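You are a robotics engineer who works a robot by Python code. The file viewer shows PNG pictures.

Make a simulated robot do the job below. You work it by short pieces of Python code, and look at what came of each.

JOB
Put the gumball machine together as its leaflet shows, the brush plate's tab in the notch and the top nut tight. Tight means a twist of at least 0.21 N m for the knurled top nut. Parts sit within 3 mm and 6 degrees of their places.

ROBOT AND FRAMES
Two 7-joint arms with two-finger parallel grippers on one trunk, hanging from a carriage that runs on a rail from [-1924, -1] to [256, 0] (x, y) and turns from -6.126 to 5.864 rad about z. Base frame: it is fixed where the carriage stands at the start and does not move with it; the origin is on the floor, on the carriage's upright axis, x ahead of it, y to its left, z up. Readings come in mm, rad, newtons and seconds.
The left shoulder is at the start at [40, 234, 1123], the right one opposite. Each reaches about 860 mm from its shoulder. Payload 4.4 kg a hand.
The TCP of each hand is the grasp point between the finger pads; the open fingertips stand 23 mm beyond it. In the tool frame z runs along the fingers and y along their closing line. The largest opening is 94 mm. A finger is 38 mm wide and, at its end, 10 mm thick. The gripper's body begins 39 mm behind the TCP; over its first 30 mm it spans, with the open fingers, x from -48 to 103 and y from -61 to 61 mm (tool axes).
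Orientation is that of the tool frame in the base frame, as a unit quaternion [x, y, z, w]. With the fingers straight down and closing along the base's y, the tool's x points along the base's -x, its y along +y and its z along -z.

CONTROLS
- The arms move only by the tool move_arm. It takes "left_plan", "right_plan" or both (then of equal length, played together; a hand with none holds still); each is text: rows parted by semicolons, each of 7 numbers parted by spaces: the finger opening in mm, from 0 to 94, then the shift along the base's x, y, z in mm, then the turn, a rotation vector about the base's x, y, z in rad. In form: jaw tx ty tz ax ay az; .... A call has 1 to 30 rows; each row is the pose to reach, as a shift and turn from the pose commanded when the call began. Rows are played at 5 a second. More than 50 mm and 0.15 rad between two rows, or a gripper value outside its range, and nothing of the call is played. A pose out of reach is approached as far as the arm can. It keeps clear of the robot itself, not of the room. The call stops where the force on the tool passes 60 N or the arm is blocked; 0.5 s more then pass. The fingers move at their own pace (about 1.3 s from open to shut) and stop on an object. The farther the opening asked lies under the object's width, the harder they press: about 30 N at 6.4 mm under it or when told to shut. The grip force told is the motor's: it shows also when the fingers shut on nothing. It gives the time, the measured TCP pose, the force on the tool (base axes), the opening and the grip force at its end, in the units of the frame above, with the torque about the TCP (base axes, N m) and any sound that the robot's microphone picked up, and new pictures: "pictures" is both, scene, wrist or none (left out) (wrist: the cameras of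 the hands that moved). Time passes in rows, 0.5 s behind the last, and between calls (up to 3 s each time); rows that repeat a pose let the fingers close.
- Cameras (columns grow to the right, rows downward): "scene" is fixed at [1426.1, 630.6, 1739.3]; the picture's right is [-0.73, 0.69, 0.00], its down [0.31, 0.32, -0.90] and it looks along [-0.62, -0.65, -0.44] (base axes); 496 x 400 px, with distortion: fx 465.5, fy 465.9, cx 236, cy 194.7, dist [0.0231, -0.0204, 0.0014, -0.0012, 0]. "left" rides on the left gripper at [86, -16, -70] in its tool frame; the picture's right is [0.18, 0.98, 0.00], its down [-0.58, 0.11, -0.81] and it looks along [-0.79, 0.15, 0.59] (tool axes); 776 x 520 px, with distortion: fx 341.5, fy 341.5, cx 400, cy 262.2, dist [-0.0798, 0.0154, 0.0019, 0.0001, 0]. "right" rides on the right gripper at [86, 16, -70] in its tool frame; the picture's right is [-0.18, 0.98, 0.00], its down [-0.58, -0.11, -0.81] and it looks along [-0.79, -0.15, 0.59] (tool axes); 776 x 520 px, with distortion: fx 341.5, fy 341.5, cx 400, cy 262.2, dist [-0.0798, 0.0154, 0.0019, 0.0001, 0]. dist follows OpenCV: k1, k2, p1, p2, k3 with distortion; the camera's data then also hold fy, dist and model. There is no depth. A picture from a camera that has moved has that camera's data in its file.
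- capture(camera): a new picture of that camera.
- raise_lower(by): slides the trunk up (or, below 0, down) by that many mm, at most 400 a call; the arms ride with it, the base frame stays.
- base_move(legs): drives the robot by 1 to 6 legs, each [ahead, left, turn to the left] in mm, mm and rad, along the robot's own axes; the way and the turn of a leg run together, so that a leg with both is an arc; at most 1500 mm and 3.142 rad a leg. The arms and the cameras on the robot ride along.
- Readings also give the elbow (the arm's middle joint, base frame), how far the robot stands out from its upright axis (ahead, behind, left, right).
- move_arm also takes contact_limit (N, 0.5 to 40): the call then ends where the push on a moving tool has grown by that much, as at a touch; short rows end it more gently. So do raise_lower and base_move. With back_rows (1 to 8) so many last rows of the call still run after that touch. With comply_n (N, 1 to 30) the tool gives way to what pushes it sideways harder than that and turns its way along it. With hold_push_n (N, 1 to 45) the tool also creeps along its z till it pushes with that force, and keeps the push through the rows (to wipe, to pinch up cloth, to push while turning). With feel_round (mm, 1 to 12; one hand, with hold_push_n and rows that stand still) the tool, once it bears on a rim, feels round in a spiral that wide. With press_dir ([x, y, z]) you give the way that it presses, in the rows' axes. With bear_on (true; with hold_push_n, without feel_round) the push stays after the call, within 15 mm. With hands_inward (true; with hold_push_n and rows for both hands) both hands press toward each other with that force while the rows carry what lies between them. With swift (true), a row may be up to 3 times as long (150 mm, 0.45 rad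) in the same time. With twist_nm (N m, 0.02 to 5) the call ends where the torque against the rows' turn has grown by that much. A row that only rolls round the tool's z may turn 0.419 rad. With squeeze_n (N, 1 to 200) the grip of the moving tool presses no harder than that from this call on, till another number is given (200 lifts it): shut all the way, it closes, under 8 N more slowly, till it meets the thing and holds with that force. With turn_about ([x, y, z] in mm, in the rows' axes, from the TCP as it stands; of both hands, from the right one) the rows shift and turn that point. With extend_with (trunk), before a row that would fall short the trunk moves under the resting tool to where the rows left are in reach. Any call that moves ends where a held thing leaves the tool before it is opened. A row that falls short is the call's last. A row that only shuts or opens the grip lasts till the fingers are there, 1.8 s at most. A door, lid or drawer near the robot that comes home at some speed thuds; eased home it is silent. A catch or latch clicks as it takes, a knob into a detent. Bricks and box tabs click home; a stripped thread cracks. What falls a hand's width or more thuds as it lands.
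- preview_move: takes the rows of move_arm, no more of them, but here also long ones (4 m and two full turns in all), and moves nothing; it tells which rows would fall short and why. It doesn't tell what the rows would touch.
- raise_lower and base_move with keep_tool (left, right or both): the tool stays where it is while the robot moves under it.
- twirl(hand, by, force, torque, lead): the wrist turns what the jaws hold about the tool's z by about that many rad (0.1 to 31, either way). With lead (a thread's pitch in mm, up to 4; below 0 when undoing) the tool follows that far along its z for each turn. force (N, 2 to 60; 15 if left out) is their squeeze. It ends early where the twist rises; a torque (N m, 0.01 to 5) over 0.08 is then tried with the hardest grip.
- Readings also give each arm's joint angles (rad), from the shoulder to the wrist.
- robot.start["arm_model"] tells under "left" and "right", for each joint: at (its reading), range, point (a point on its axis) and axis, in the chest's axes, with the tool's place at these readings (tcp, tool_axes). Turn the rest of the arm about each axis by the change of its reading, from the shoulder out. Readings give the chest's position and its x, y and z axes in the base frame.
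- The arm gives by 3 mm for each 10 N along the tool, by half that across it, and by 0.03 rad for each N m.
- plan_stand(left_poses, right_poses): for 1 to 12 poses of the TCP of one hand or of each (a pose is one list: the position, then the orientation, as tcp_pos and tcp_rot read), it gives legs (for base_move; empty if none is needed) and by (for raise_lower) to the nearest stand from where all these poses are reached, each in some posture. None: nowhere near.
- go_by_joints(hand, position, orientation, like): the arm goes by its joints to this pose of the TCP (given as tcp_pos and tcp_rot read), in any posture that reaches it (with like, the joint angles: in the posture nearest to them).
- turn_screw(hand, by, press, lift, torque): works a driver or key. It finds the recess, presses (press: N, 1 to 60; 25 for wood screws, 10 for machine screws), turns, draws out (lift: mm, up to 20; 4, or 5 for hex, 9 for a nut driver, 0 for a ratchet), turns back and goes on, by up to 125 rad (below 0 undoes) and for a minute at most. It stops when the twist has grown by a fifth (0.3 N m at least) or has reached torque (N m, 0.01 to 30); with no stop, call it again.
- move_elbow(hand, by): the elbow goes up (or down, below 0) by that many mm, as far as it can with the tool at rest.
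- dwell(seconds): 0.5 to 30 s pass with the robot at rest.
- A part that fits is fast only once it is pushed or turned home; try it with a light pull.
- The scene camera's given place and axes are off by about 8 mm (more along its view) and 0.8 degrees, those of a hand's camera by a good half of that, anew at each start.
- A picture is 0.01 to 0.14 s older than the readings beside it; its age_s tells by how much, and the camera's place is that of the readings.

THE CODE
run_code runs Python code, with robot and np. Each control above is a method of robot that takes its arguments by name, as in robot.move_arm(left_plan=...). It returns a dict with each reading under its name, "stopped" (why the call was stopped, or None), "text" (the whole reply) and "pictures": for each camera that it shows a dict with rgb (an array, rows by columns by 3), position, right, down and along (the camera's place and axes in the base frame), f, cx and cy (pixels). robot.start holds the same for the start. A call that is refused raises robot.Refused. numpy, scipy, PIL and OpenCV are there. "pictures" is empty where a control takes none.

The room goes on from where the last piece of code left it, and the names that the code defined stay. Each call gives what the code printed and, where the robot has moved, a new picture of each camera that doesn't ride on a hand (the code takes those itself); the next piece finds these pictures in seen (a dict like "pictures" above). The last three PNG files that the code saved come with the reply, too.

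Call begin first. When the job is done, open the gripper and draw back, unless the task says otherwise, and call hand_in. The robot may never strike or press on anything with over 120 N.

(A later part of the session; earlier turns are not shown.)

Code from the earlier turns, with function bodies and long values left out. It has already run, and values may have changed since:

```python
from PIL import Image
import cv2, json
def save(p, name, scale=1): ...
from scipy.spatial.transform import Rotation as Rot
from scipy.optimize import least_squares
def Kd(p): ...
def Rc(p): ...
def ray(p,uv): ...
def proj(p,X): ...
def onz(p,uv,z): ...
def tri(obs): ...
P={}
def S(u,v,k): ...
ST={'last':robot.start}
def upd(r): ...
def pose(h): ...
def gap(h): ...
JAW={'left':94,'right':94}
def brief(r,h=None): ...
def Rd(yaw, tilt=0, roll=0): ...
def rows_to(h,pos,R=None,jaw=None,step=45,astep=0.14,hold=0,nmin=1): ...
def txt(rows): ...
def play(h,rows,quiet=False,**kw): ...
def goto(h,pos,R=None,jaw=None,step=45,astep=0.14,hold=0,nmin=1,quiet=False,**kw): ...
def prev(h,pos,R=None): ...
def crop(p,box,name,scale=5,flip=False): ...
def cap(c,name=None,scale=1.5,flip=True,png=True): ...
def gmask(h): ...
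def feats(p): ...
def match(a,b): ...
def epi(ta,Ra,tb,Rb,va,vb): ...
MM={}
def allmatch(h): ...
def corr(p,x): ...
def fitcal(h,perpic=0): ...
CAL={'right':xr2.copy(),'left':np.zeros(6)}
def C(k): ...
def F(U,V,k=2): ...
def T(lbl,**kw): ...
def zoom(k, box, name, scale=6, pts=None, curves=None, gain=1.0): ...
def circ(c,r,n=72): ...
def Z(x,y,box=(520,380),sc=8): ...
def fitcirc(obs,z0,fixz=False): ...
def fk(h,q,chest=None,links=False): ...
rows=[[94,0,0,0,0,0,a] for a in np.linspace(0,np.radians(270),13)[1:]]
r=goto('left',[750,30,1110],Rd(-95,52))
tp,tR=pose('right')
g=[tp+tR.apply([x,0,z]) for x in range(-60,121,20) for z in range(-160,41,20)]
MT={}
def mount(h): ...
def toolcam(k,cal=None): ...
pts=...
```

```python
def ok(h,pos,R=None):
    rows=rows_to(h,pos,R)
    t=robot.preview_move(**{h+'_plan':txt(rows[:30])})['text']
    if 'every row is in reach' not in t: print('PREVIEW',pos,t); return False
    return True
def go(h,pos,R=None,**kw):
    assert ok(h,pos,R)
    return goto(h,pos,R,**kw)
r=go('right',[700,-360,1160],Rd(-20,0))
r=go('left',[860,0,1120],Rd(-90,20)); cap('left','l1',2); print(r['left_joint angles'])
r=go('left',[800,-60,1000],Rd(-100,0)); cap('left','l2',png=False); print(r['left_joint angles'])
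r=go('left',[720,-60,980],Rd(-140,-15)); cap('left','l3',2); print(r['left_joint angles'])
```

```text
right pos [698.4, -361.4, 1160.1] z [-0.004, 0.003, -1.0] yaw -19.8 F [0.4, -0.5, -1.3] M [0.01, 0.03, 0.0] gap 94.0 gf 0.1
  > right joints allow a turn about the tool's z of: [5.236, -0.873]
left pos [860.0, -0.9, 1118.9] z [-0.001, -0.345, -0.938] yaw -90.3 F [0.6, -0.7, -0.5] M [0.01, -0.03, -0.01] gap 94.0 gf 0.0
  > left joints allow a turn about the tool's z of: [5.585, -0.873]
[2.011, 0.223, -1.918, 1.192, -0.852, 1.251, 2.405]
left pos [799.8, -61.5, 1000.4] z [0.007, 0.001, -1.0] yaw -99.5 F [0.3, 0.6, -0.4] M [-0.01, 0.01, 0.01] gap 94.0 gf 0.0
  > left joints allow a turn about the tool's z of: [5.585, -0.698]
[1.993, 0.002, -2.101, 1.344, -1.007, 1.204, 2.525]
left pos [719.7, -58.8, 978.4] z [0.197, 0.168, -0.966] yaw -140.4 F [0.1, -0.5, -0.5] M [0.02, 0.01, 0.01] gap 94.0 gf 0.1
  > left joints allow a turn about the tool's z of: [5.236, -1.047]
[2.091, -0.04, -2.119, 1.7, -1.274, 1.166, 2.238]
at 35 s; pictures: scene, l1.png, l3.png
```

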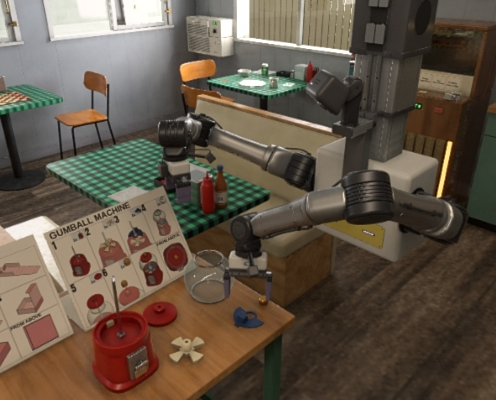

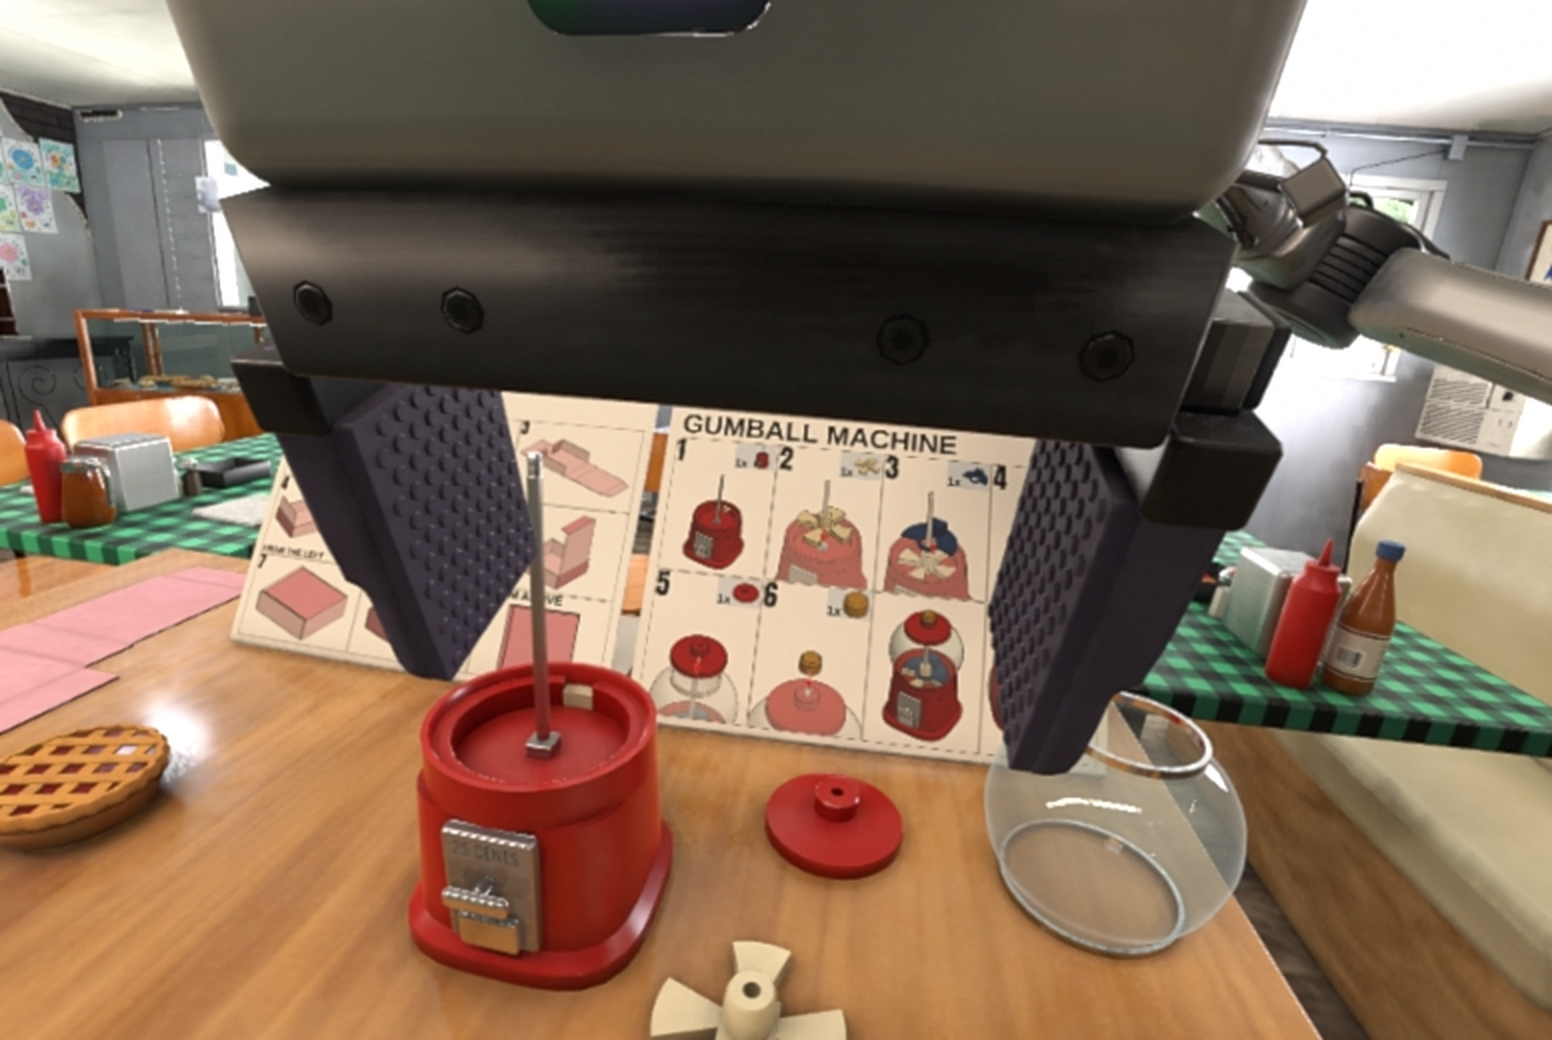

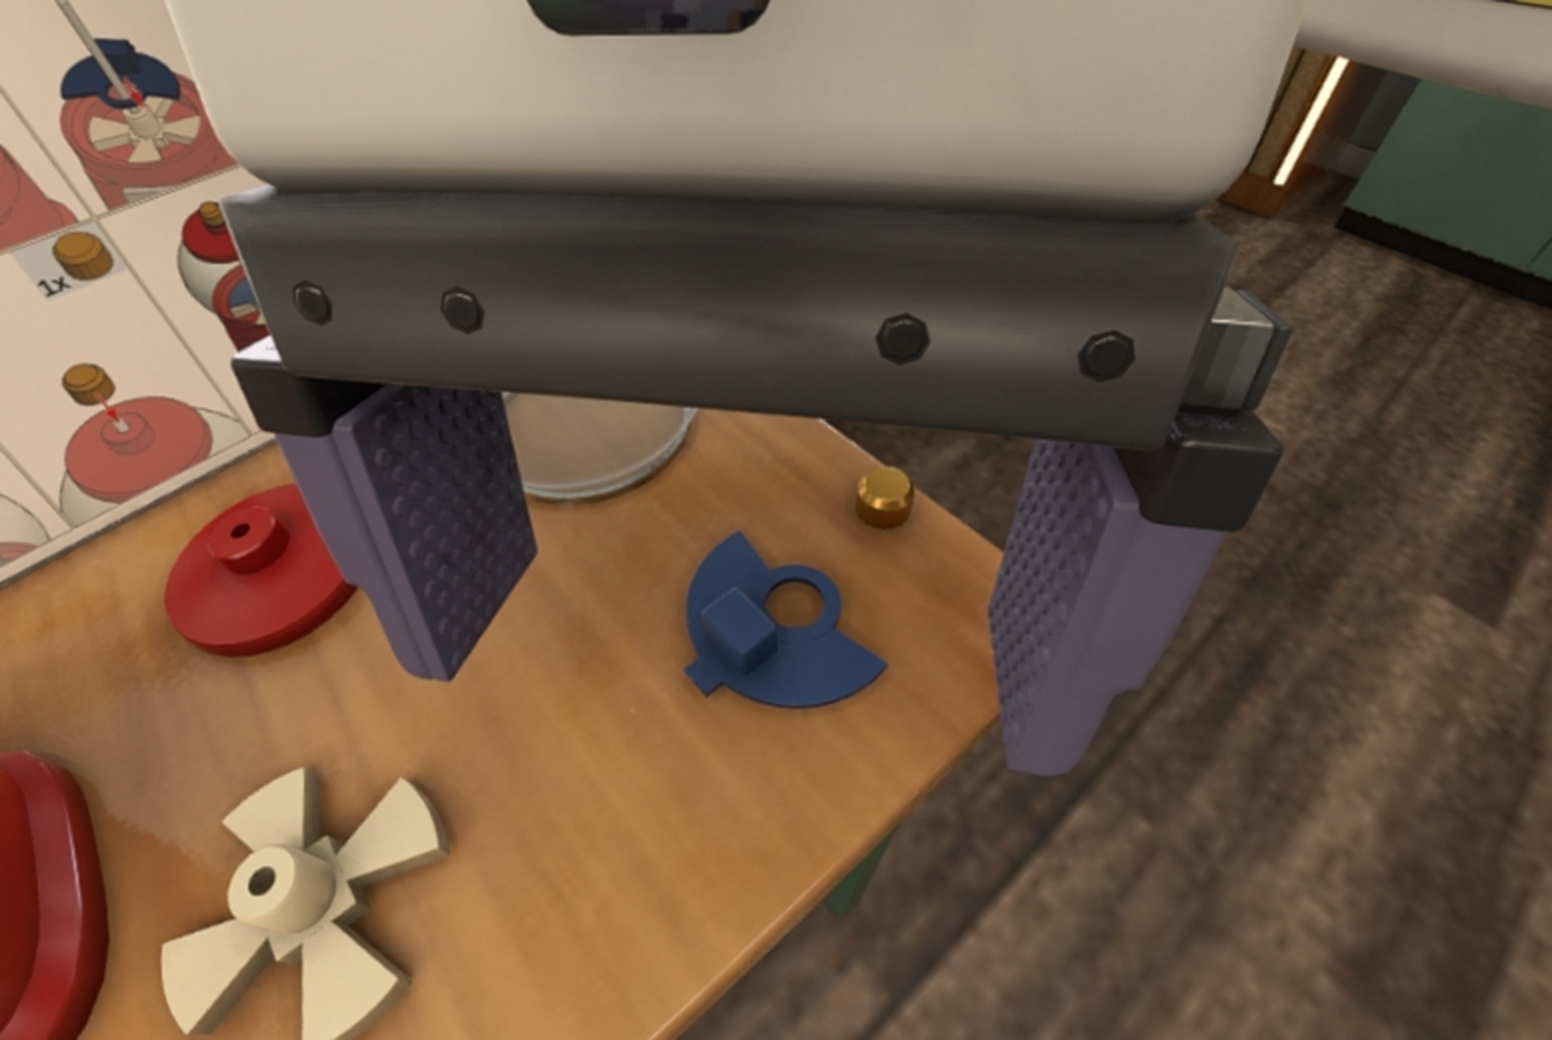

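```python
def fuse(p):
    # average camera-pose reading with the one implied by the TCP reading
    if p.get('fused') or 'tR' not in p: return
    t,R=mount(p['hand'])
    pos=(p['position']+p['tp']+p['tR'].apply(t))/2
    Rm=Rot.from_matrix([Rc(p),p['tR'].as_matrix()@R]).mean(weights=[0.7,0.3]).as_matrix()
    p['raw']=(p['position'].copy(),Rc(p))
    p['position']=pos; p['right'],p['down'],p['along']=Rm.T; p['fused']=True
for p in P.values(): fuse(p)
def gmask(h):
    m=np.full((520,776),255,np.uint8)
    if h=='right': poly=np.array([(100,0),(1310,0),(1260,400),(1130,600),(1070,690),(1010,690),(920,540),(950,385),(460,425),(510,600),(480,780),(380,780),(190,520),(140,420),(180,200)])/2
    else: poly=np.array([(150,0),(1330,0),(1300,480),(1150,720),(1070,795),(990,790),(965,600),(1010,455),(525,410),(560,555),(460,700),(395,690),(215,370),(200,200)])/2
    poly=np.array([775,519])-poly
    cv2.fillPoly(m,[poly.astype(np.int32)],0); return m
def match(a,b):
    pa,pb=P[a],P[b]; feats(pa);feats(pb)
    ms=cv2.BFMatcher().knnMatch(pa['de'],pb['de'],k=2)
    ms=np.array([(m.queryIdx,m.trainIdx) for m,n in ms if m.distance<0.8*n.distance]).reshape(-1,2)
    va=pa['v'][ms[:,0]];vb=pb['v'][ms[:,1]]
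    e=epi(pa['position'],Rc(pa),pb['position'],Rc(pb),va,vb)
    ok=np.abs(e)<16
    return va[ok],vb[ok]
TR=[dict(s2=(592,892),s3=(562,974),s5=(433,830),s4=(815,953),l1=(752,990),l3=(261,881)),
dict(s3=(533,868),s2=(473,874),s5=(335,922),s4=(710,913),l3=(190,1034)),
dict(s3=(606,856),s2=(531,798),s5=(325,830),s4=(760,861),l3=(163,946),l1=(668,978)),
dict(s3=(681,918),s2=(639,772),s4=(847,859),l3=(223,822),l1=(732,942)),
dict(s3=(692,1004),s2=(709,818),s5=(475,707),s4=(901,909),l3=(303,768),l1=(791,949)),
dict(s2=(737,934),s5=(564,755),s4=(916,1015),l3=(401,779),l1=(841,1011)),
dict(s2=(686,1028),s5=(586,839),l3=(440,849)),
dict(s2=(888,582),s3=(1001,991),s5=(463,430),leaf1=(683,978),s4=(1074,742),s1=(716,831),l1=(837,792),l3=(239,530),g1=(682,971)),
dict(s5=(1108,627),s6=(815,627),l3=(885,485)),dict(s5=(943,610),s6=(697,765),l3=(739,531)),dict(s5=(1044,816),s6=(929,819),l3=(886,664)),
dict(s5=(850,743),s6=(760,966),l3=(686,672)),dict(s5=(863,778),s6=(801,975),l3=(706,693)),dict(s5=(974,713),s6=(809,812),l3=(794,603)),
dict(s3=Z(675,752),s4=Z(749,797),l1=(551,746)),dict(s3=Z(655,635),s4=Z(662,729),l1=(527,743))]
FT={'right':[((18,47.7,22.5),(460,750)),((-18,47.7,22.5),(486,598)),((18,-47.7,22.5),(1028,664)),((-18,-47.7,22.5),(944,538))],
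    'left':[((18,47.7,22.5),(449,679)),((-18,47.7,22.5),(537,551)),((18,-47.7,22.5),(1009,765)),((-18,-47.7,22.5),(987,614))]}
def vcam(p,uv):
    K,d=Kd(p); n=cv2.undistortPointsIter(np.array([[uv]],float),K,d,None,None,(3,50,1e-9))[0,0]; v=np.r_[n,1]; return v/np.linalg.norm(v)
def BA(names):
    ms={}
    for i,a in enumerate(names):
        for b in names[i+1:]:
            if np.linalg.norm(P[a]['position']-P[b]['position'])<30: continue
            if (a,b) not in MM: MM[a,b]=match(a,b)
            if len(MM[a,b][0])>=20: ms[a,b]=MM[a,b]
    tv=[{k:vcam(P[k],F(*q)) for k,q in t.items() if k in names} for t in TR]; tv=[t for t in tv if len(t)>1]
    fv={h:[(np.array(X),vcam(P['s3'],F(*q))) for X,q in FT[h]] for h in FT}
    base={k:(P[k]['position'],Rc(P[k])) for k in names}
    def cr(t,R,x): return t+R@x[:3], R@Rot.from_rotvec(x[3:6]/1000).as_matrix()
    def poses(x): return {k:cr(*base[k],(x[:6] if P[k]['hand']=='right' else x[6:12])+x[12+6*i:18+6*i]) for i,k in enumerate(names)}
    def parts(x,sc):
        ps=poses(x)
        e=np.concatenate([epi(*ps[a],*ps[b],*m) for (a,b),m in ms.items()])
        e=np.sign(e)*np.sqrt(np.log1p((e/sc)**2))*0.5
        o=[]
        for t in tv:
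            A=np.zeros((3,3));b=np.zeros(3);L=[]
            for k,v in t.items():
                w=ps[k][1]@v;M=np.eye(3)-np.outer(w,w);A+=M;b+=M@ps[k][0];L.append((M,ps[k][0]))
            X=np.linalg.solve(A,b)
            for M,c in L: o.append(M@(X-c)/np.linalg.norm(X-c)*341.5/0.6)
        f=[]
        for h in fv:
            t,R=cr(*mount(h),x[:6] if h=='right' else x[6:12])
            for X,v in fv[h]:
                w=R@v; f.append(((X-t)-w*((X-t)@w))/0.6)
        return e,np.concatenate(o),np.concatenate(f)
    def res(x,sc): return np.r_[np.concatenate(parts(x,sc)),x[:12]/([4,4,4,12,12,12]*2),x[12:]/([.8,.8,.8,1.5,1.5,1.5]*len(names))]
    x=np.zeros(12+6*len(names)); x[:6]=CAL['right'];x[6:12]=CAL['left']
    for sc in (2,0.5):
        o=least_squares(res,x,args=(sc,),max_nfev=15); x=o.x
    e,t,f=parts(x,0.5)
    print('R',x[:6],'L',x[6:12],'sd',np.sqrt(np.diag(np.linalg.inv(o.jac.T@o.jac)))[:12]); print('track rms',t.std(),'finger',(f*0.6).reshape(-1,3))
    print(x[12:].reshape(-1,6).std(0))
    CAL['right']=x[:6];CAL['left']=x[6:12]
    for i,k in enumerate(names): P[k]['dx']=x[12+6*i:18+6*i]
P['left0'].pop('kp',None)
import time; t0=time.time()
BA([k for k,p in P.items() if 'hand' in p]); print(time.time()-t0)
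for t in TR: T('',**t)
```

```text
R [-1.91 -1.46  0.15  1.73  3.45 -0.58] L [-2.53  1.07 -0.98 -3.1  -5.07  0.86] sd [0.26 0.28 0.43 0.81 0.96 0.9  0.32 0.32 0.46 0.99 1.08 0.87]
track rms 0.3804534819822802 finger [[-0.07 -0.1  -0.01]
 [-0.5  -0.29 -0.46]
 [ 0.01  0.13  0.1 ]
 [ 0.31 -0.27  0.18]
 [ 0.07 -0.28  0.25]
 [ 0.55  0.19  0.47]
 [ 0.23  0.04  0.18]
 [-0.54 -0.19 -0.65]]
[0.35 0.5  0.27 0.46 0.41 0.74]
54.367027759552
 [ 862.75 -145.3   835.66] [0.5, 0.6, 0.5, 0.1, 0.5, 0.2]
 [ 909.96 -128.58  809.22] [0.4, 0.2, 0.1, 0.5, 0.5]
 [ 909.98 -161.7   810.52] [0.4, 0.2, 0.1, 0.6, 0.1, 0.2]
 [ 879.91 -192.54  810.33] [0.5, 0.1, 0.4, 0.1, 0.5]
 [ 846.3  -192.26  812.15] [0.9, 0.9, 0.6, 0.4, 0.4, 0.9]
 [ 816.05 -162.41  810.36] [0.1, 0.2, 0.2, 0.3, 0.5]
 [ 815.85 -129.2   808.51] [0.3, 0.3, 0.1]
 [ 827.79 -315.35  832.29] [0.3, 0.1, 0.2, 0.2, 0.3, 0.0, 0.8, 0.1, 0.3]
 [ 569.89 -138.12  816.05] [0.4, 0.3, 0.3]
 [ 636.1  -173.15  803.31] [0.4, 0.5, 0.3]
 [635.09 -75.44 802.98] [0.1, 0.2, 0.2]
 [ 701.36 -131.21  800.  ] [0.3, 0.4, 0.4]
 [ 701.48 -116.11  802.44] [0.6, 0.4, 0.4]
 [ 643.53 -124.59  802.27] [0.2, 0.2, 0.1]
 [ 996.95 -212.01  910.4 ] [0.4, 0.5, 0.3]
 [1012.13 -211.68  910.1 ] [0.2, 0.3, 0.2]
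at 35 s; pictures: none, as the robot has not moved
```

```python
WH=np.array([862.9,-145.4])
cv=[circ([*WH,835.5],12,36),circ([*WH,835.5],5,18),circ([*WH,810.3],12,36),circ([*WH,810.3],50,120),circ([*WH,799],50,120)]
a=zoom('l3',(140,740,480,1040),'z1',5,curves=cv)
b=zoom('s5',(300,700,640,1000),'z1',5,curves=cv)
c=zoom('l1',(640,920,860,1040),'z1',7,curves=cv)
RD=np.array([1004.7,-219.7])
d=zoom('l1',(480,420,600,540),'z1',10,pts=[[*RD,z] for z in (1050,1060,1070,1080)])
def sheet(ims,name,cols=2):
    rows=[ims[i:i+cols] for i in range(0,len(ims),cols)]
    Wd=max(sum(i.width for i in r) for r in rows);H=sum(max(i.height for i in r) for r in rows)
    o=Image.new('RGB',(Wd,H));y=0
    for r in rows:
        x=0
        for i in r: o.paste(i,(x,y)); x+=i.width
        y+=max(i.height for i in r)
    o.save(name+'.png')
sheet([a,b,c,d],'z1')
```

```text
at 35 s; pictures: z1.png
```

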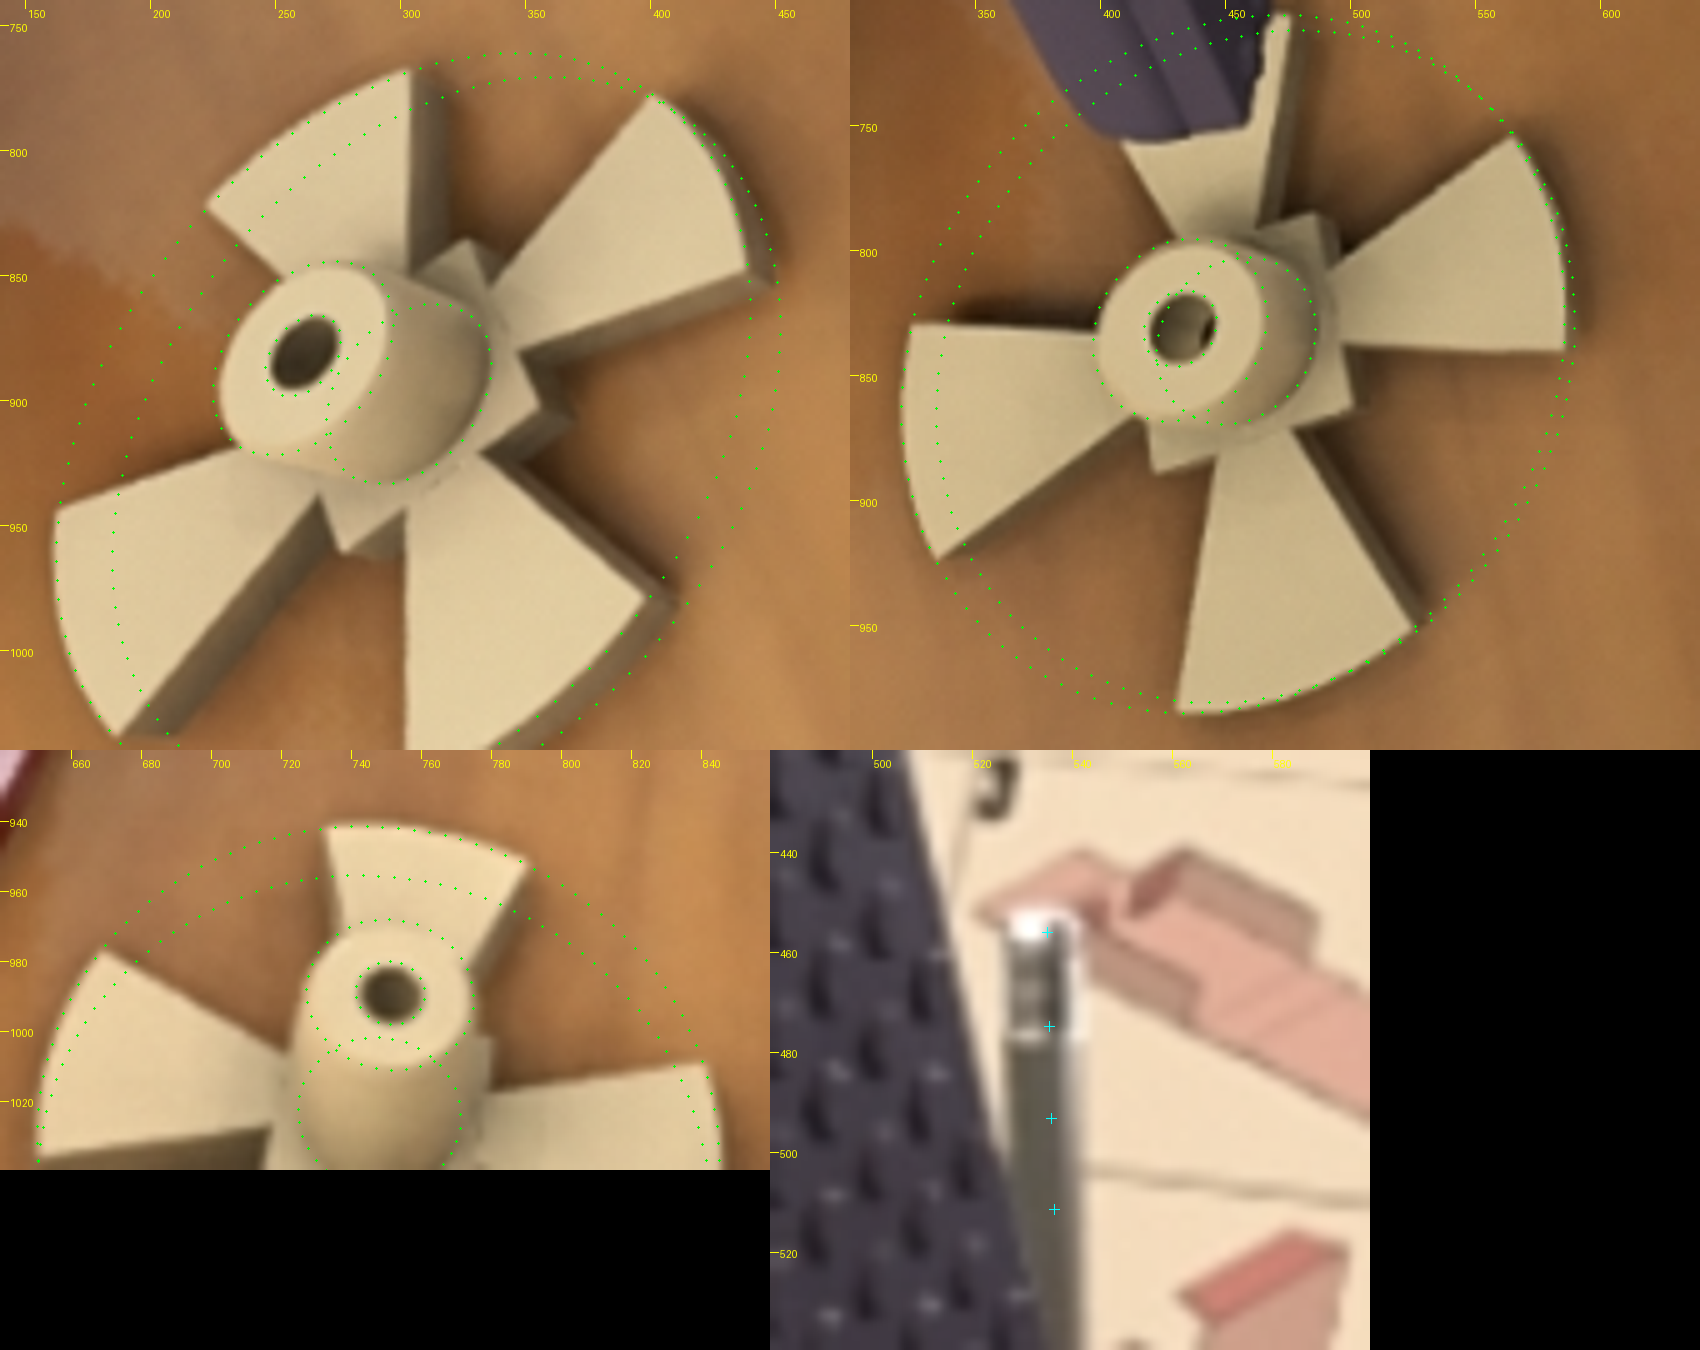

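```python
def tcp_for(X,R,K): return np.array(X,float)-R.apply(K)
def prevseq(h,seq,jaw=None):
    p0,r0=pose(h); rows=[]
    for pos,R in seq:
        rows.append([JAW[h],*(np.array(pos)-p0),*(R*r0.inv()).as_rotvec()])
    t=robot.preview_move(**{h+'_plan':txt(rows)})['text']; print(t); return t
KW=np.array([17,0,23.])
r=go('left',[720,150,1100],Rd(-110,0))
for yw in (-90,-60,-45):
    Ra=Rd(yw,50);Rb=Rd(yw+90 if yw==-90 else yw,50)
    print(yw)
    prevseq('right',[([800,-200,1130],Rd(yw,20)),(tcp_for([*WH,950],Ra,KW),Ra),(tcp_for([*WH,815],Ra,KW),Ra),(tcp_for([*WH,1110],Ra,KW),Ra),(tcp_for([*WH,1110],Rb,KW),Rb),(tcp_for([*RD,1110],Rb,KW),Rb),(tcp_for([*RD,1000],Rb,KW),Rb),(tcp_for([*RD,915],Rb,KW),Rb)])
```

```text
left pos [720.2, 150.6, 1100.1] z [-0.006, -0.002, -1.0] yaw -109.8 F [1.2, 0.4, -0.7] M [0.01, -0.01, -0.02] gap 94.0 gf 0.0
  > left joints allow a turn about the tool's z of: [5.411, -0.873]
-90
every row is in reach
-60
every row is in reach
-45
every row is in reach
at 37 s; pictures: scene
```

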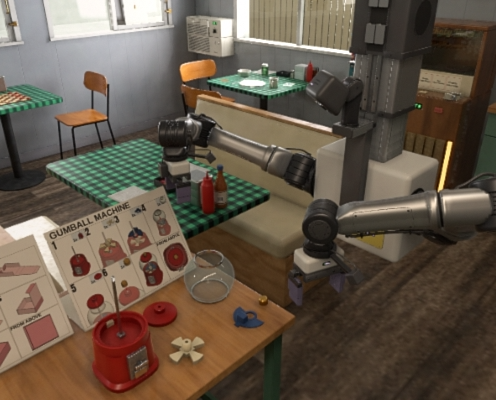

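```python
_cap=cap
def cap(c,name=None,scale=2,flip=True,png=True):
    p=_cap(c,name,scale,flip,png); fuse(p); return p
def rel(h,d=(0,0,0),rv=(0,0,0),jaw=None,step=45,astep=0.14,hold=0,nmin=1,quiet=False,**kw):
    d=np.array(d,float);rv=np.array(rv,float)
    n=int(max(nmin,np.ceil(np.linalg.norm(d)/step),np.ceil(np.linalg.norm(rv)/astep)))
    j=JAW[h] if jaw is None else jaw
    rows=[[j,*(d*i/n),*(rv*i/n)] for i in range(1,n+1)]; rows+=[rows[-1]]*hold
    return play(h,rows,quiet,**kw)
def meas(h):
    p=cap(h); t,R=mount(h); Rt=Rot.from_matrix(Rc(p)@R.T); a=p['position']-Rt.apply(t)
    f,Rf=fk(h,ST['last'][h+'_joint angles'])
    return (2*a+0.7*f)/2.7, Rot.concatenate([Rt,Rf]).mean(weights=[2,1])
r=go('left',[640,270,1120],Rd(-110,0))
Ra=Rd(-90,50)
r=go('right',[800,-200,1130],Rd(-90,20),jaw=56)
r=go('right',tcp_for([*WH,950],Ra,KW),Ra); print(r['right_elbow'],r['right_joint angles'])
r=go('right',tcp_for([*WH,860],Ra,KW),Ra); print(r['right_elbow'],r['right_joint angles'])
cap('right','w1',png=False)
cv=[circ([*WH,835.5],12,36),circ([*WH,810.3],12.5,36),circ([*WH,810.3],50,120),circ([*WH,800],50,120)]
zoom('w1',(300,380,1200,1040),'z1',3,curves=cv);
```

```text
left pos [640.8, 269.8, 1121.9] z [0.001, -0.002, -1.0] yaw -110.0 F [0.1, -0.9, -0.6] M [0.04, -0.03, 0.02] gap 94.0 gf 0.0
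  > left joints allow a turn about the tool's z of: [5.411, -0.873]
right pos [799.2, -197.5, 1130.6] z [-0.0, -0.344, -0.939] yaw -90.6 F [-0.4, 0.6, -0.1] M [-0.03, -0.01, -0.02] gap 55.9 gf 0.0
  > right joints allow a turn about the tool's z of: [3.84, -2.269]
right pos [864.1, -140.0, 976.8] z [0.001, -0.767, -0.642] yaw -89.9 F [-0.6, -0.3, 0.0] M [0.02, -0.01, -0.05] gap 55.9 gf 0.0
  > right joints allow a turn about the tool's z of: [3.665, -2.269]
[656.7, -236.1, 1201.9] [1.833, 0.073, -2.199, 1.185, -1.571, 1.861, -0.625]
right pos [862.9, -139.4, 887.7] z [0.001, -0.767, -0.642] yaw -89.9 F [1.2, 0.9, -0.7] M [0.04, 0.01, 0.0] gap 55.9 gf 0.0
  > right joints allow a turn about the tool's z of: [3.491, -2.443]
[664.4, -226.6, 1142.8] [1.679, 0.038, -2.241, 1.112, -1.63, 1.773, -0.572]
at 42 s; pictures: scene, z1.png
```

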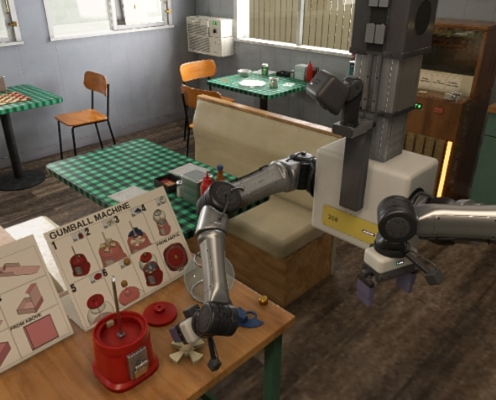

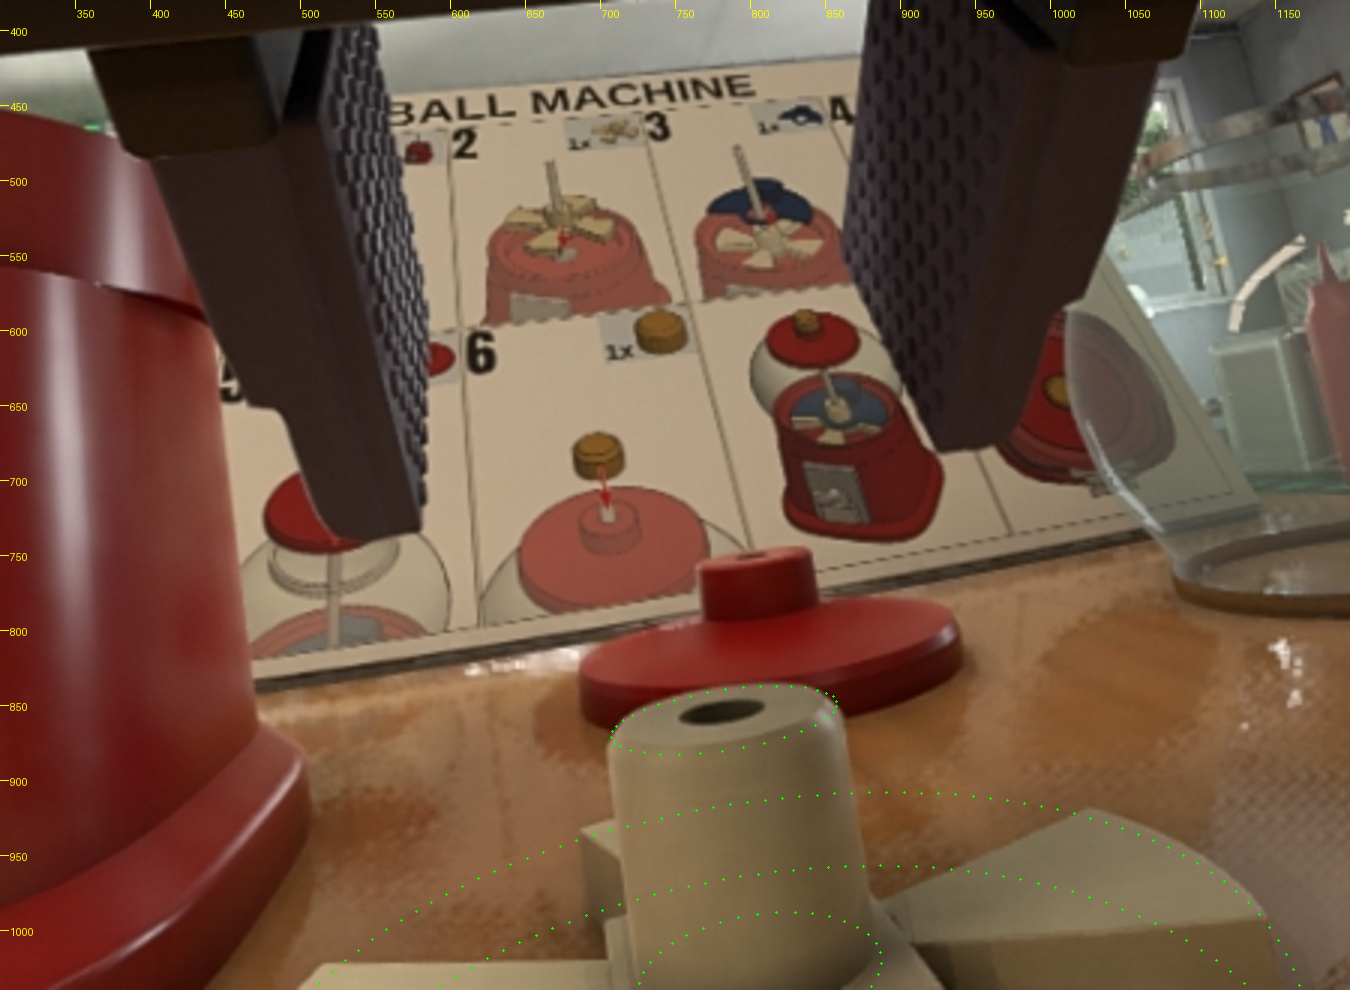

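```python
m,Rm=meas('right'); Kw=m+Rm.apply(KW); print(Kw, np.degrees((Rm*Ra.inv()).as_rotvec()))
r=rel('right',np.r_[WH,823]-Kw,rv=(Ra*Rm.inv()).as_rotvec(),step=10,contact_limit=5)
m,Rm=meas('right'); Kw=m+Rm.apply(KW); print(Kw, np.degrees((Rm*Ra.inv()).as_rotvec()))
cap('right','w2',png=False)
zoom('w2',(300,380,1200,1040),'z1',3,curves=cv);
```

```text
[ 863.35 -145.6   859.5 ] [-0.12  0.03  0.16]
right pos [862.4, -138.0, 850.5] z [0.001, -0.766, -0.643] yaw -89.8 F [-0.4, -0.3, -0.5] M [0.0, 0.03, 0.01] gap 55.9 gf 0.0
  > right joints allow a turn about the tool's z of: [3.491, -2.443]
[ 862.   -144.8   822.46] [0.04 0.02 0.16]
at 44 s; pictures: scene, z1.png
```

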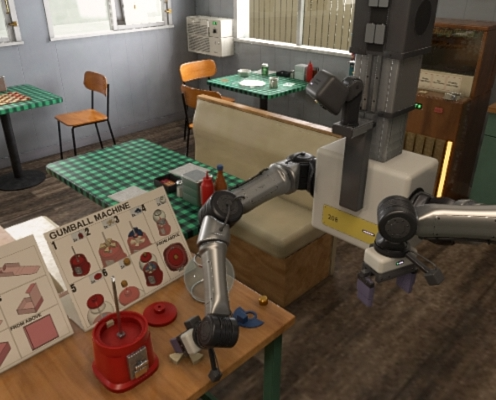

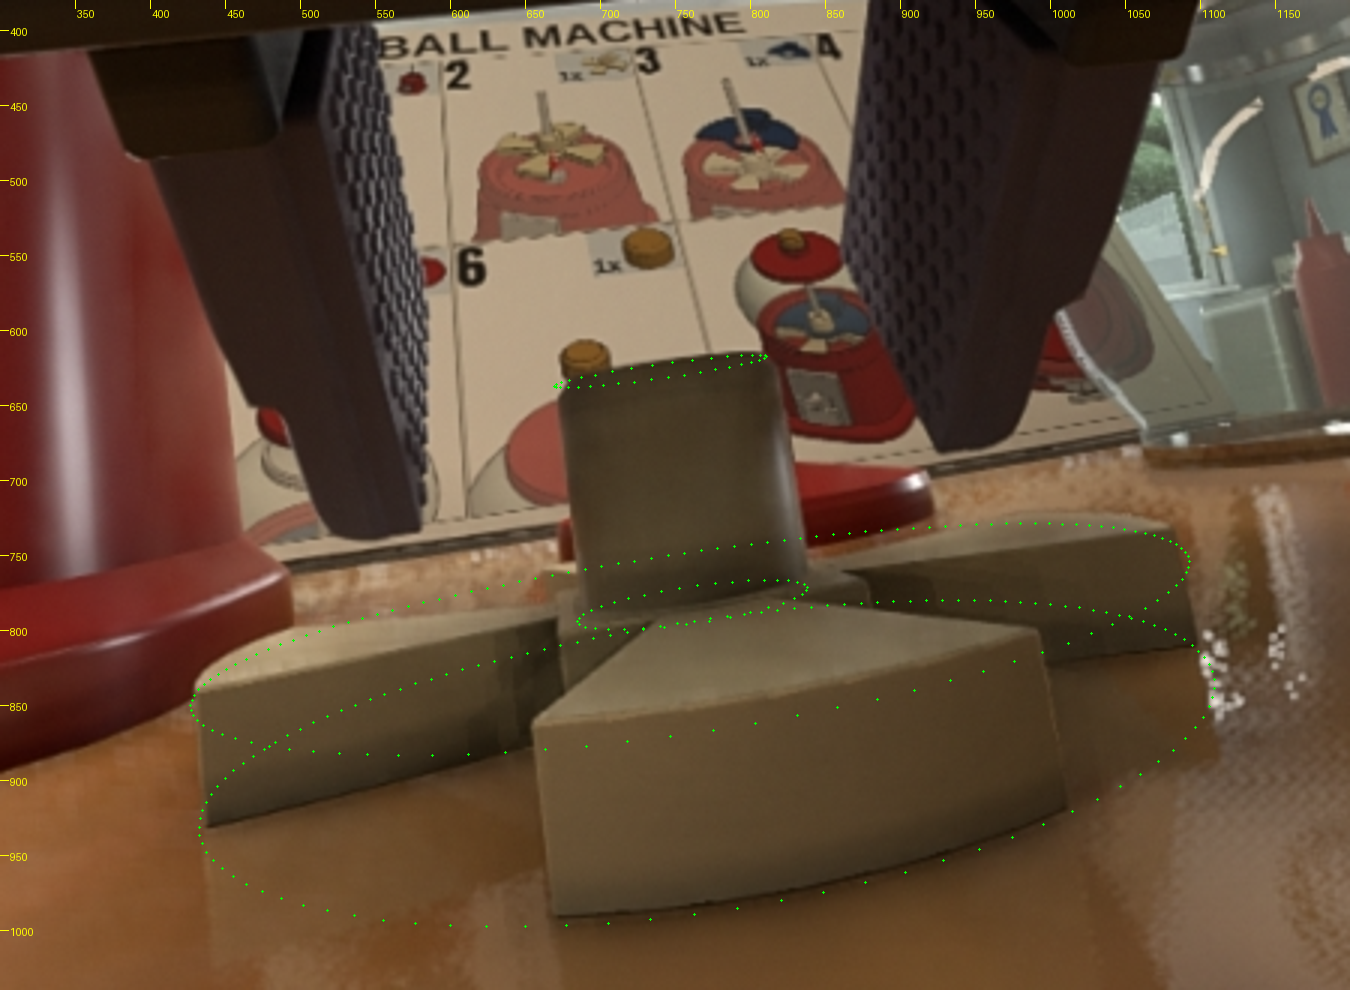

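```python
r=rel('right',[0.4,-0.3,-6],nmin=2,contact_limit=4)
r=rel('right',jaw=32,hold=1)
r=rel('right',jaw=0,hold=2,squeeze_n=30)
cap('right','w3',png=False)
m,Rm=meas('right'); Kw=m+Rm.apply(KW); print(Kw, np.degrees((Rm*Ra.inv()).as_rotvec()))
cv=[circ([*WH,835.7],12,36),circ([*WH,812],12.5,36),circ([*WH,812],50,120),circ([*WH,800],50,120)]
zoom('w3',(300,380,1200,1040),'z1',3,curves=cv);
```

```text
right pos [862.2, -138.8, 843.9] z [0.001, -0.766, -0.643] yaw -89.8 F [0.1, 0.5, -0.7] M [0.0, 0.02, 0.02] gap 55.9 gf 0.0
  > right joints allow a turn about the tool's z of: [3.491, -2.443]
right pos [862.2, -138.8, 843.9] z [0.001, -0.766, -0.643] yaw -89.8 F [-0.8, 0.6, -0.4] M [-0.03, 0.0, -0.04] gap 31.8 gf 0.0
  > right joints allow a turn about the tool's z of: [3.491, -2.443]
right pos [862.2, -138.8, 843.9] z [0.001, -0.766, -0.643] yaw -89.8 F [0.8, -0.6, 0.0] M [0.01, 0.03, 0.02] gap 23.8 gf 30.0
  > right joints allow a turn about the tool's z of: [3.491, -2.443]
[ 862.32 -145.24  815.87] [-0.05  0.1   0.21]
at 47 s; pictures: scene, z1.png
```

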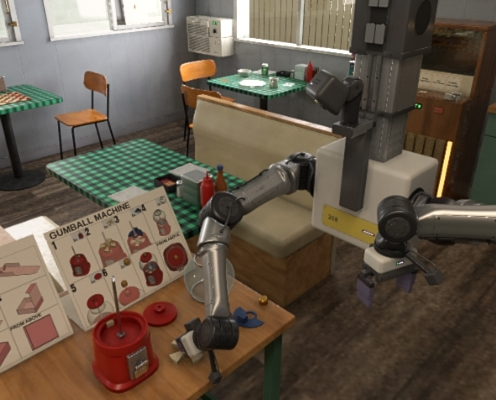

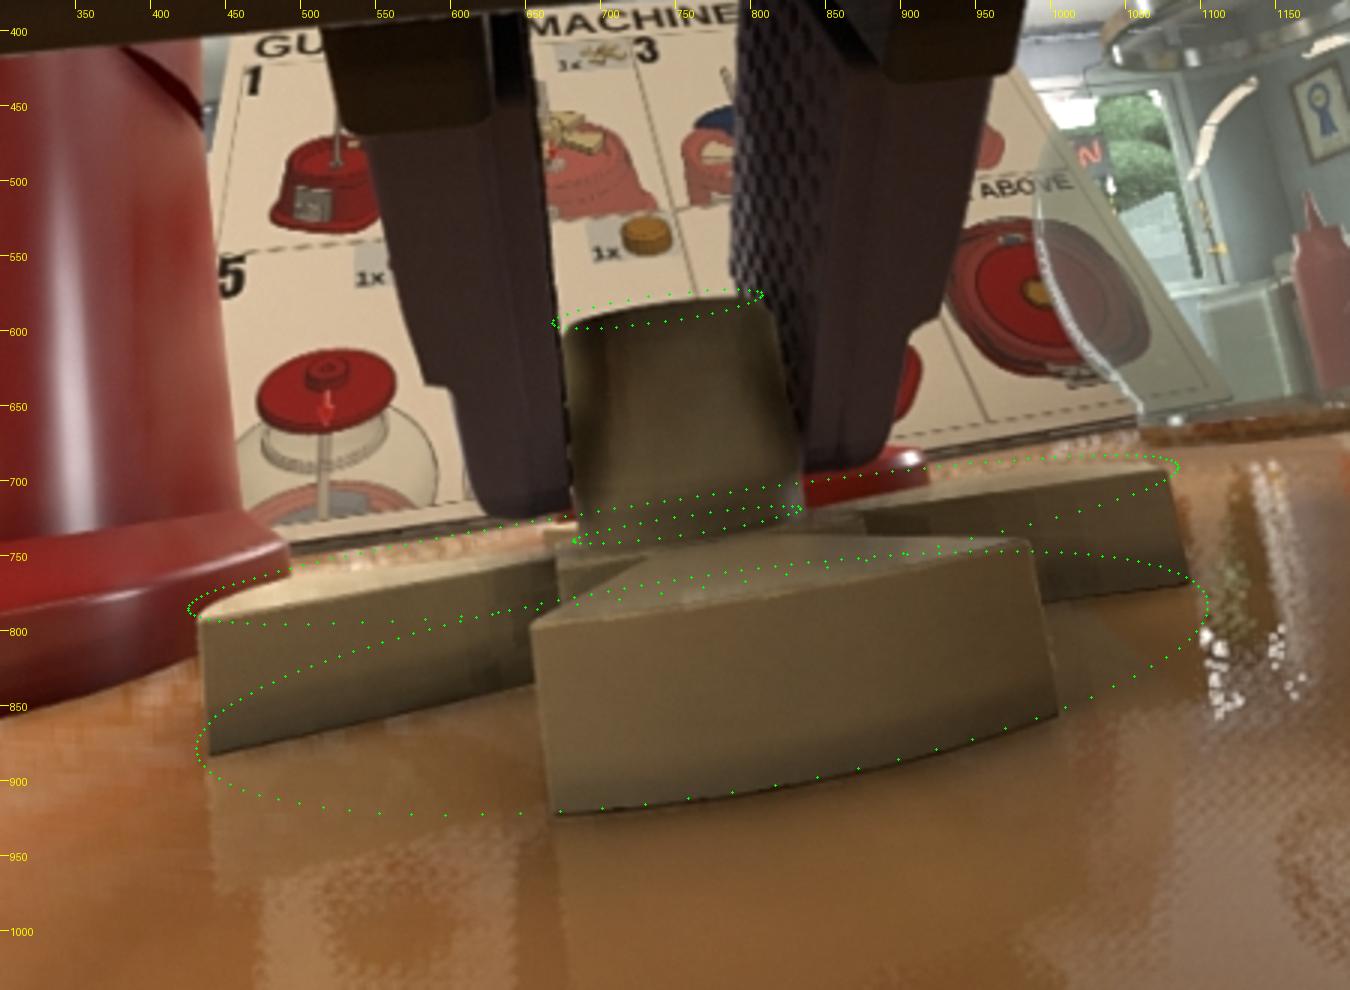

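```python
KB=Rm.inv().apply(np.r_[WH[0]-0.4,WH[1],800]-m); RWt=Rm.inv()   # wheel axes in the tool frame
print(KB)
r=rel('right',[0,0,30],step=10)
cap('right','w4',png=False)
r=rel('right',[0,0,275],step=40)
Rb=Rot.from_euler('z',90,degrees=True)*Rm
r=go('right',tcp_for([*WH,1105],Rb,KB),Rb,astep=0.1); print(r['right_elbow'],r['right_joint angles'])
r=go('right',tcp_for([*RD,1100],Rb,KB),Rb,step=25); print(r['right_elbow'],r['right_joint angles'])
cap('right','w5',png=False)
def wheelcv(m,Rm):
    out=[circ([0,0,35.7],12,36),circ([0,0,12],50,120),circ([0,0,0],50,120),circ([0,0,0],4.7,16)]
    return [m+Rm.apply(KB+RWt.apply(c)) for c in out]
m,Rm=meas('right'); print(m+Rm.apply(KB))
zoom('w5',(300,380,1200,1040),'z1',3,curves=wheelcv(m,Rm),pts=[[*RD,z] for z in (1040,1050,1060,1070,1080)],gain=1.5);
```

```text
[29.06  0.21 33.31]
right pos [862.3, -139.1, 874.6] z [0.001, -0.766, -0.643] yaw -89.8 F [-0.2, -0.3, 0.3] M [0.05, -0.03, 0.0] gap 23.8 gf 30.2
  > right joints allow a turn about the tool's z of: [3.491, -2.443]
right pos [860.8, -139.0, 1149.3] z [0.001, -0.766, -0.643] yaw -89.8 F [-0.1, -0.7, -0.9] M [0.0, -0.05, -0.03] gap 23.8 gf 30.0
  > right joints allow a turn about the tool's z of: [3.84, -2.094]
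right pos [856.7, -145.6, 1148.1] z [0.767, 0.002, -0.642] yaw -0.1 F [-0.6, 0.1, -1.2] M [0.02, 0.02, 0.02] gap 23.8 gf 29.9
  > right joints allow a turn about the tool's z of: [5.585, -1.396]
[558.8, -410.8, 1320.1] [2.248, 0.567, -2.096, 1.862, -1.96, 1.031, -1.693]
right pos [998.4, -219.7, 1145.4] z [0.763, -0.003, -0.647] yaw 0.3 F [-0.2, -0.2, -0.8] M [0.01, 0.0, 0.0] gap 23.8 gf 30.4
  > right joints allow a turn about the tool's z of: [5.411, -0.698]
[598.5, -393.1, 1267.6] [2.053, 0.508, -2.065, 1.286, -1.772, 0.84, -2.203]
[1005.01 -220.2  1101.52]
at 56 s; pictures: scene, z1.png
```

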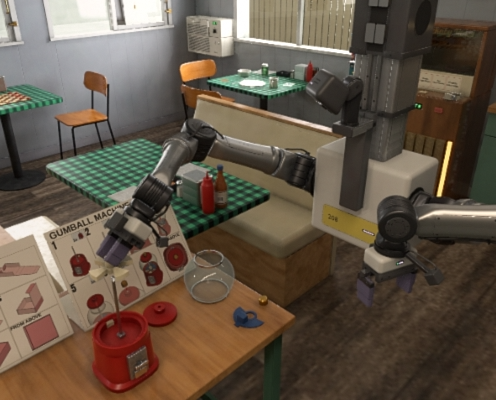

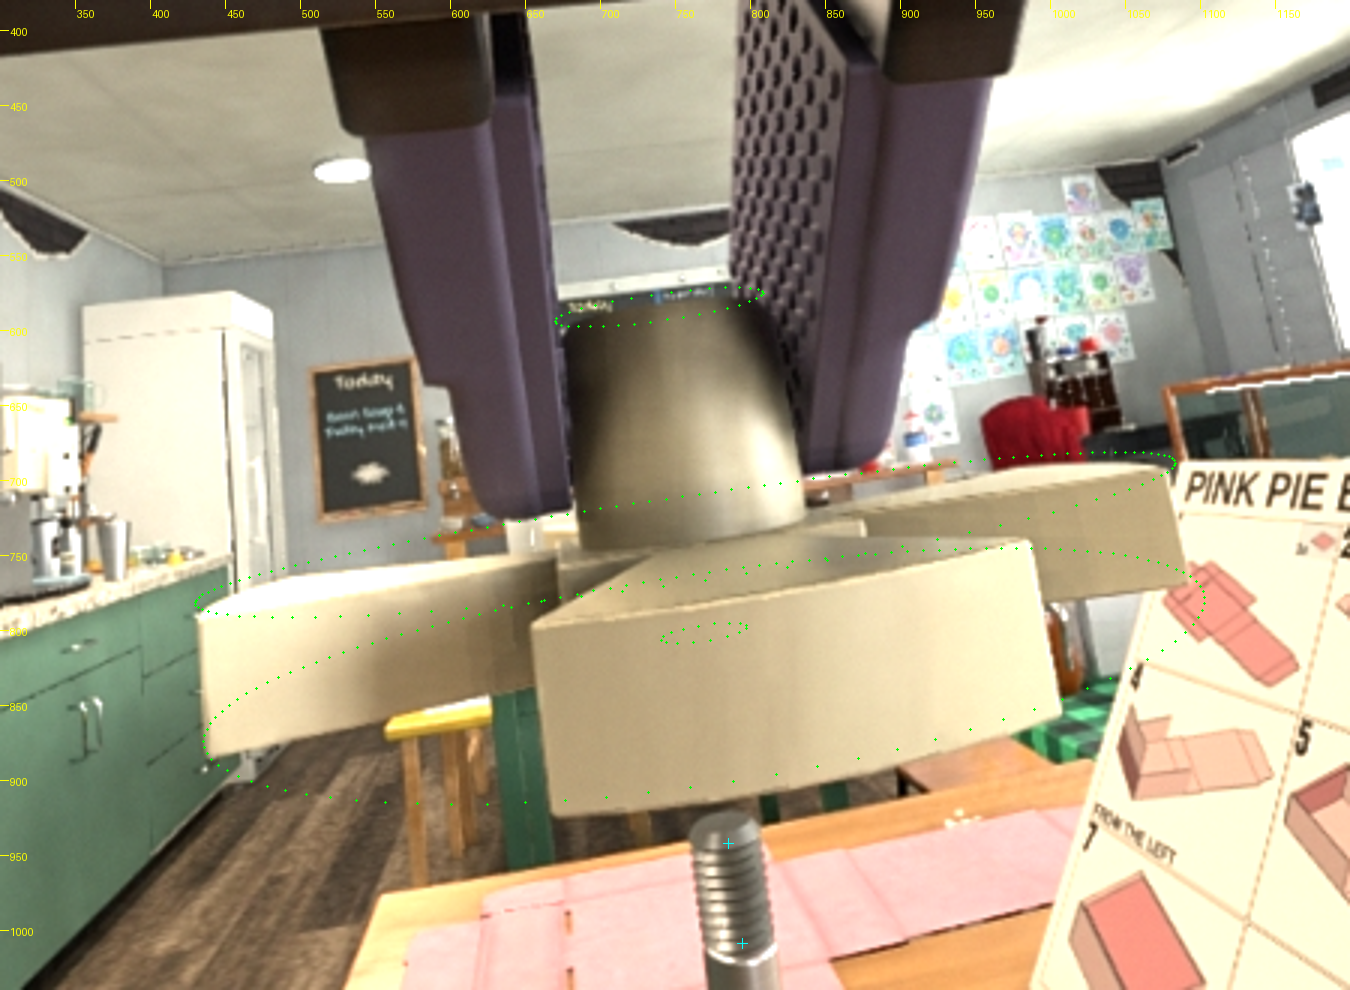

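```python
r=go('left',[800,100,1120],Rd(-90,40))
r=go('left',[925,-45,1095],Rd(-80,50)); print(r['left_joint angles'])
m,Rm=meas('right')
cap('left','w6',png=False)
zoom('w6',(400,380,1000,900),'z1',5,curves=wheelcv(m,Rm),pts=[[*RD,z] for z in (1000,1040,1050,1060,1070,1080)],gain=1.3);
```

```text
left pos [797.8, 99.2, 1118.7] z [-0.002, -0.642, -0.767] yaw -90.2 F [0.8, 0.6, -1.0] M [0.0, -0.01, -0.02] gap 94.0 gf 0.2
  > left joints allow a turn about the tool's z of: [5.585, -1.222]
left pos [926.2, -42.9, 1095.9] z [0.134, -0.753, -0.644] yaw -79.9 F [1.0, -0.5, 0.3] M [0.02, 0.0, -0.01] gap 94.0 gf 0.1
  > left joints allow a turn about the tool's z of: [5.411, -1.222]
[1.817, 0.225, -1.827, 1.045, -0.641, 0.857, 2.278]
at 59 s; pictures: scene, z1.png
```

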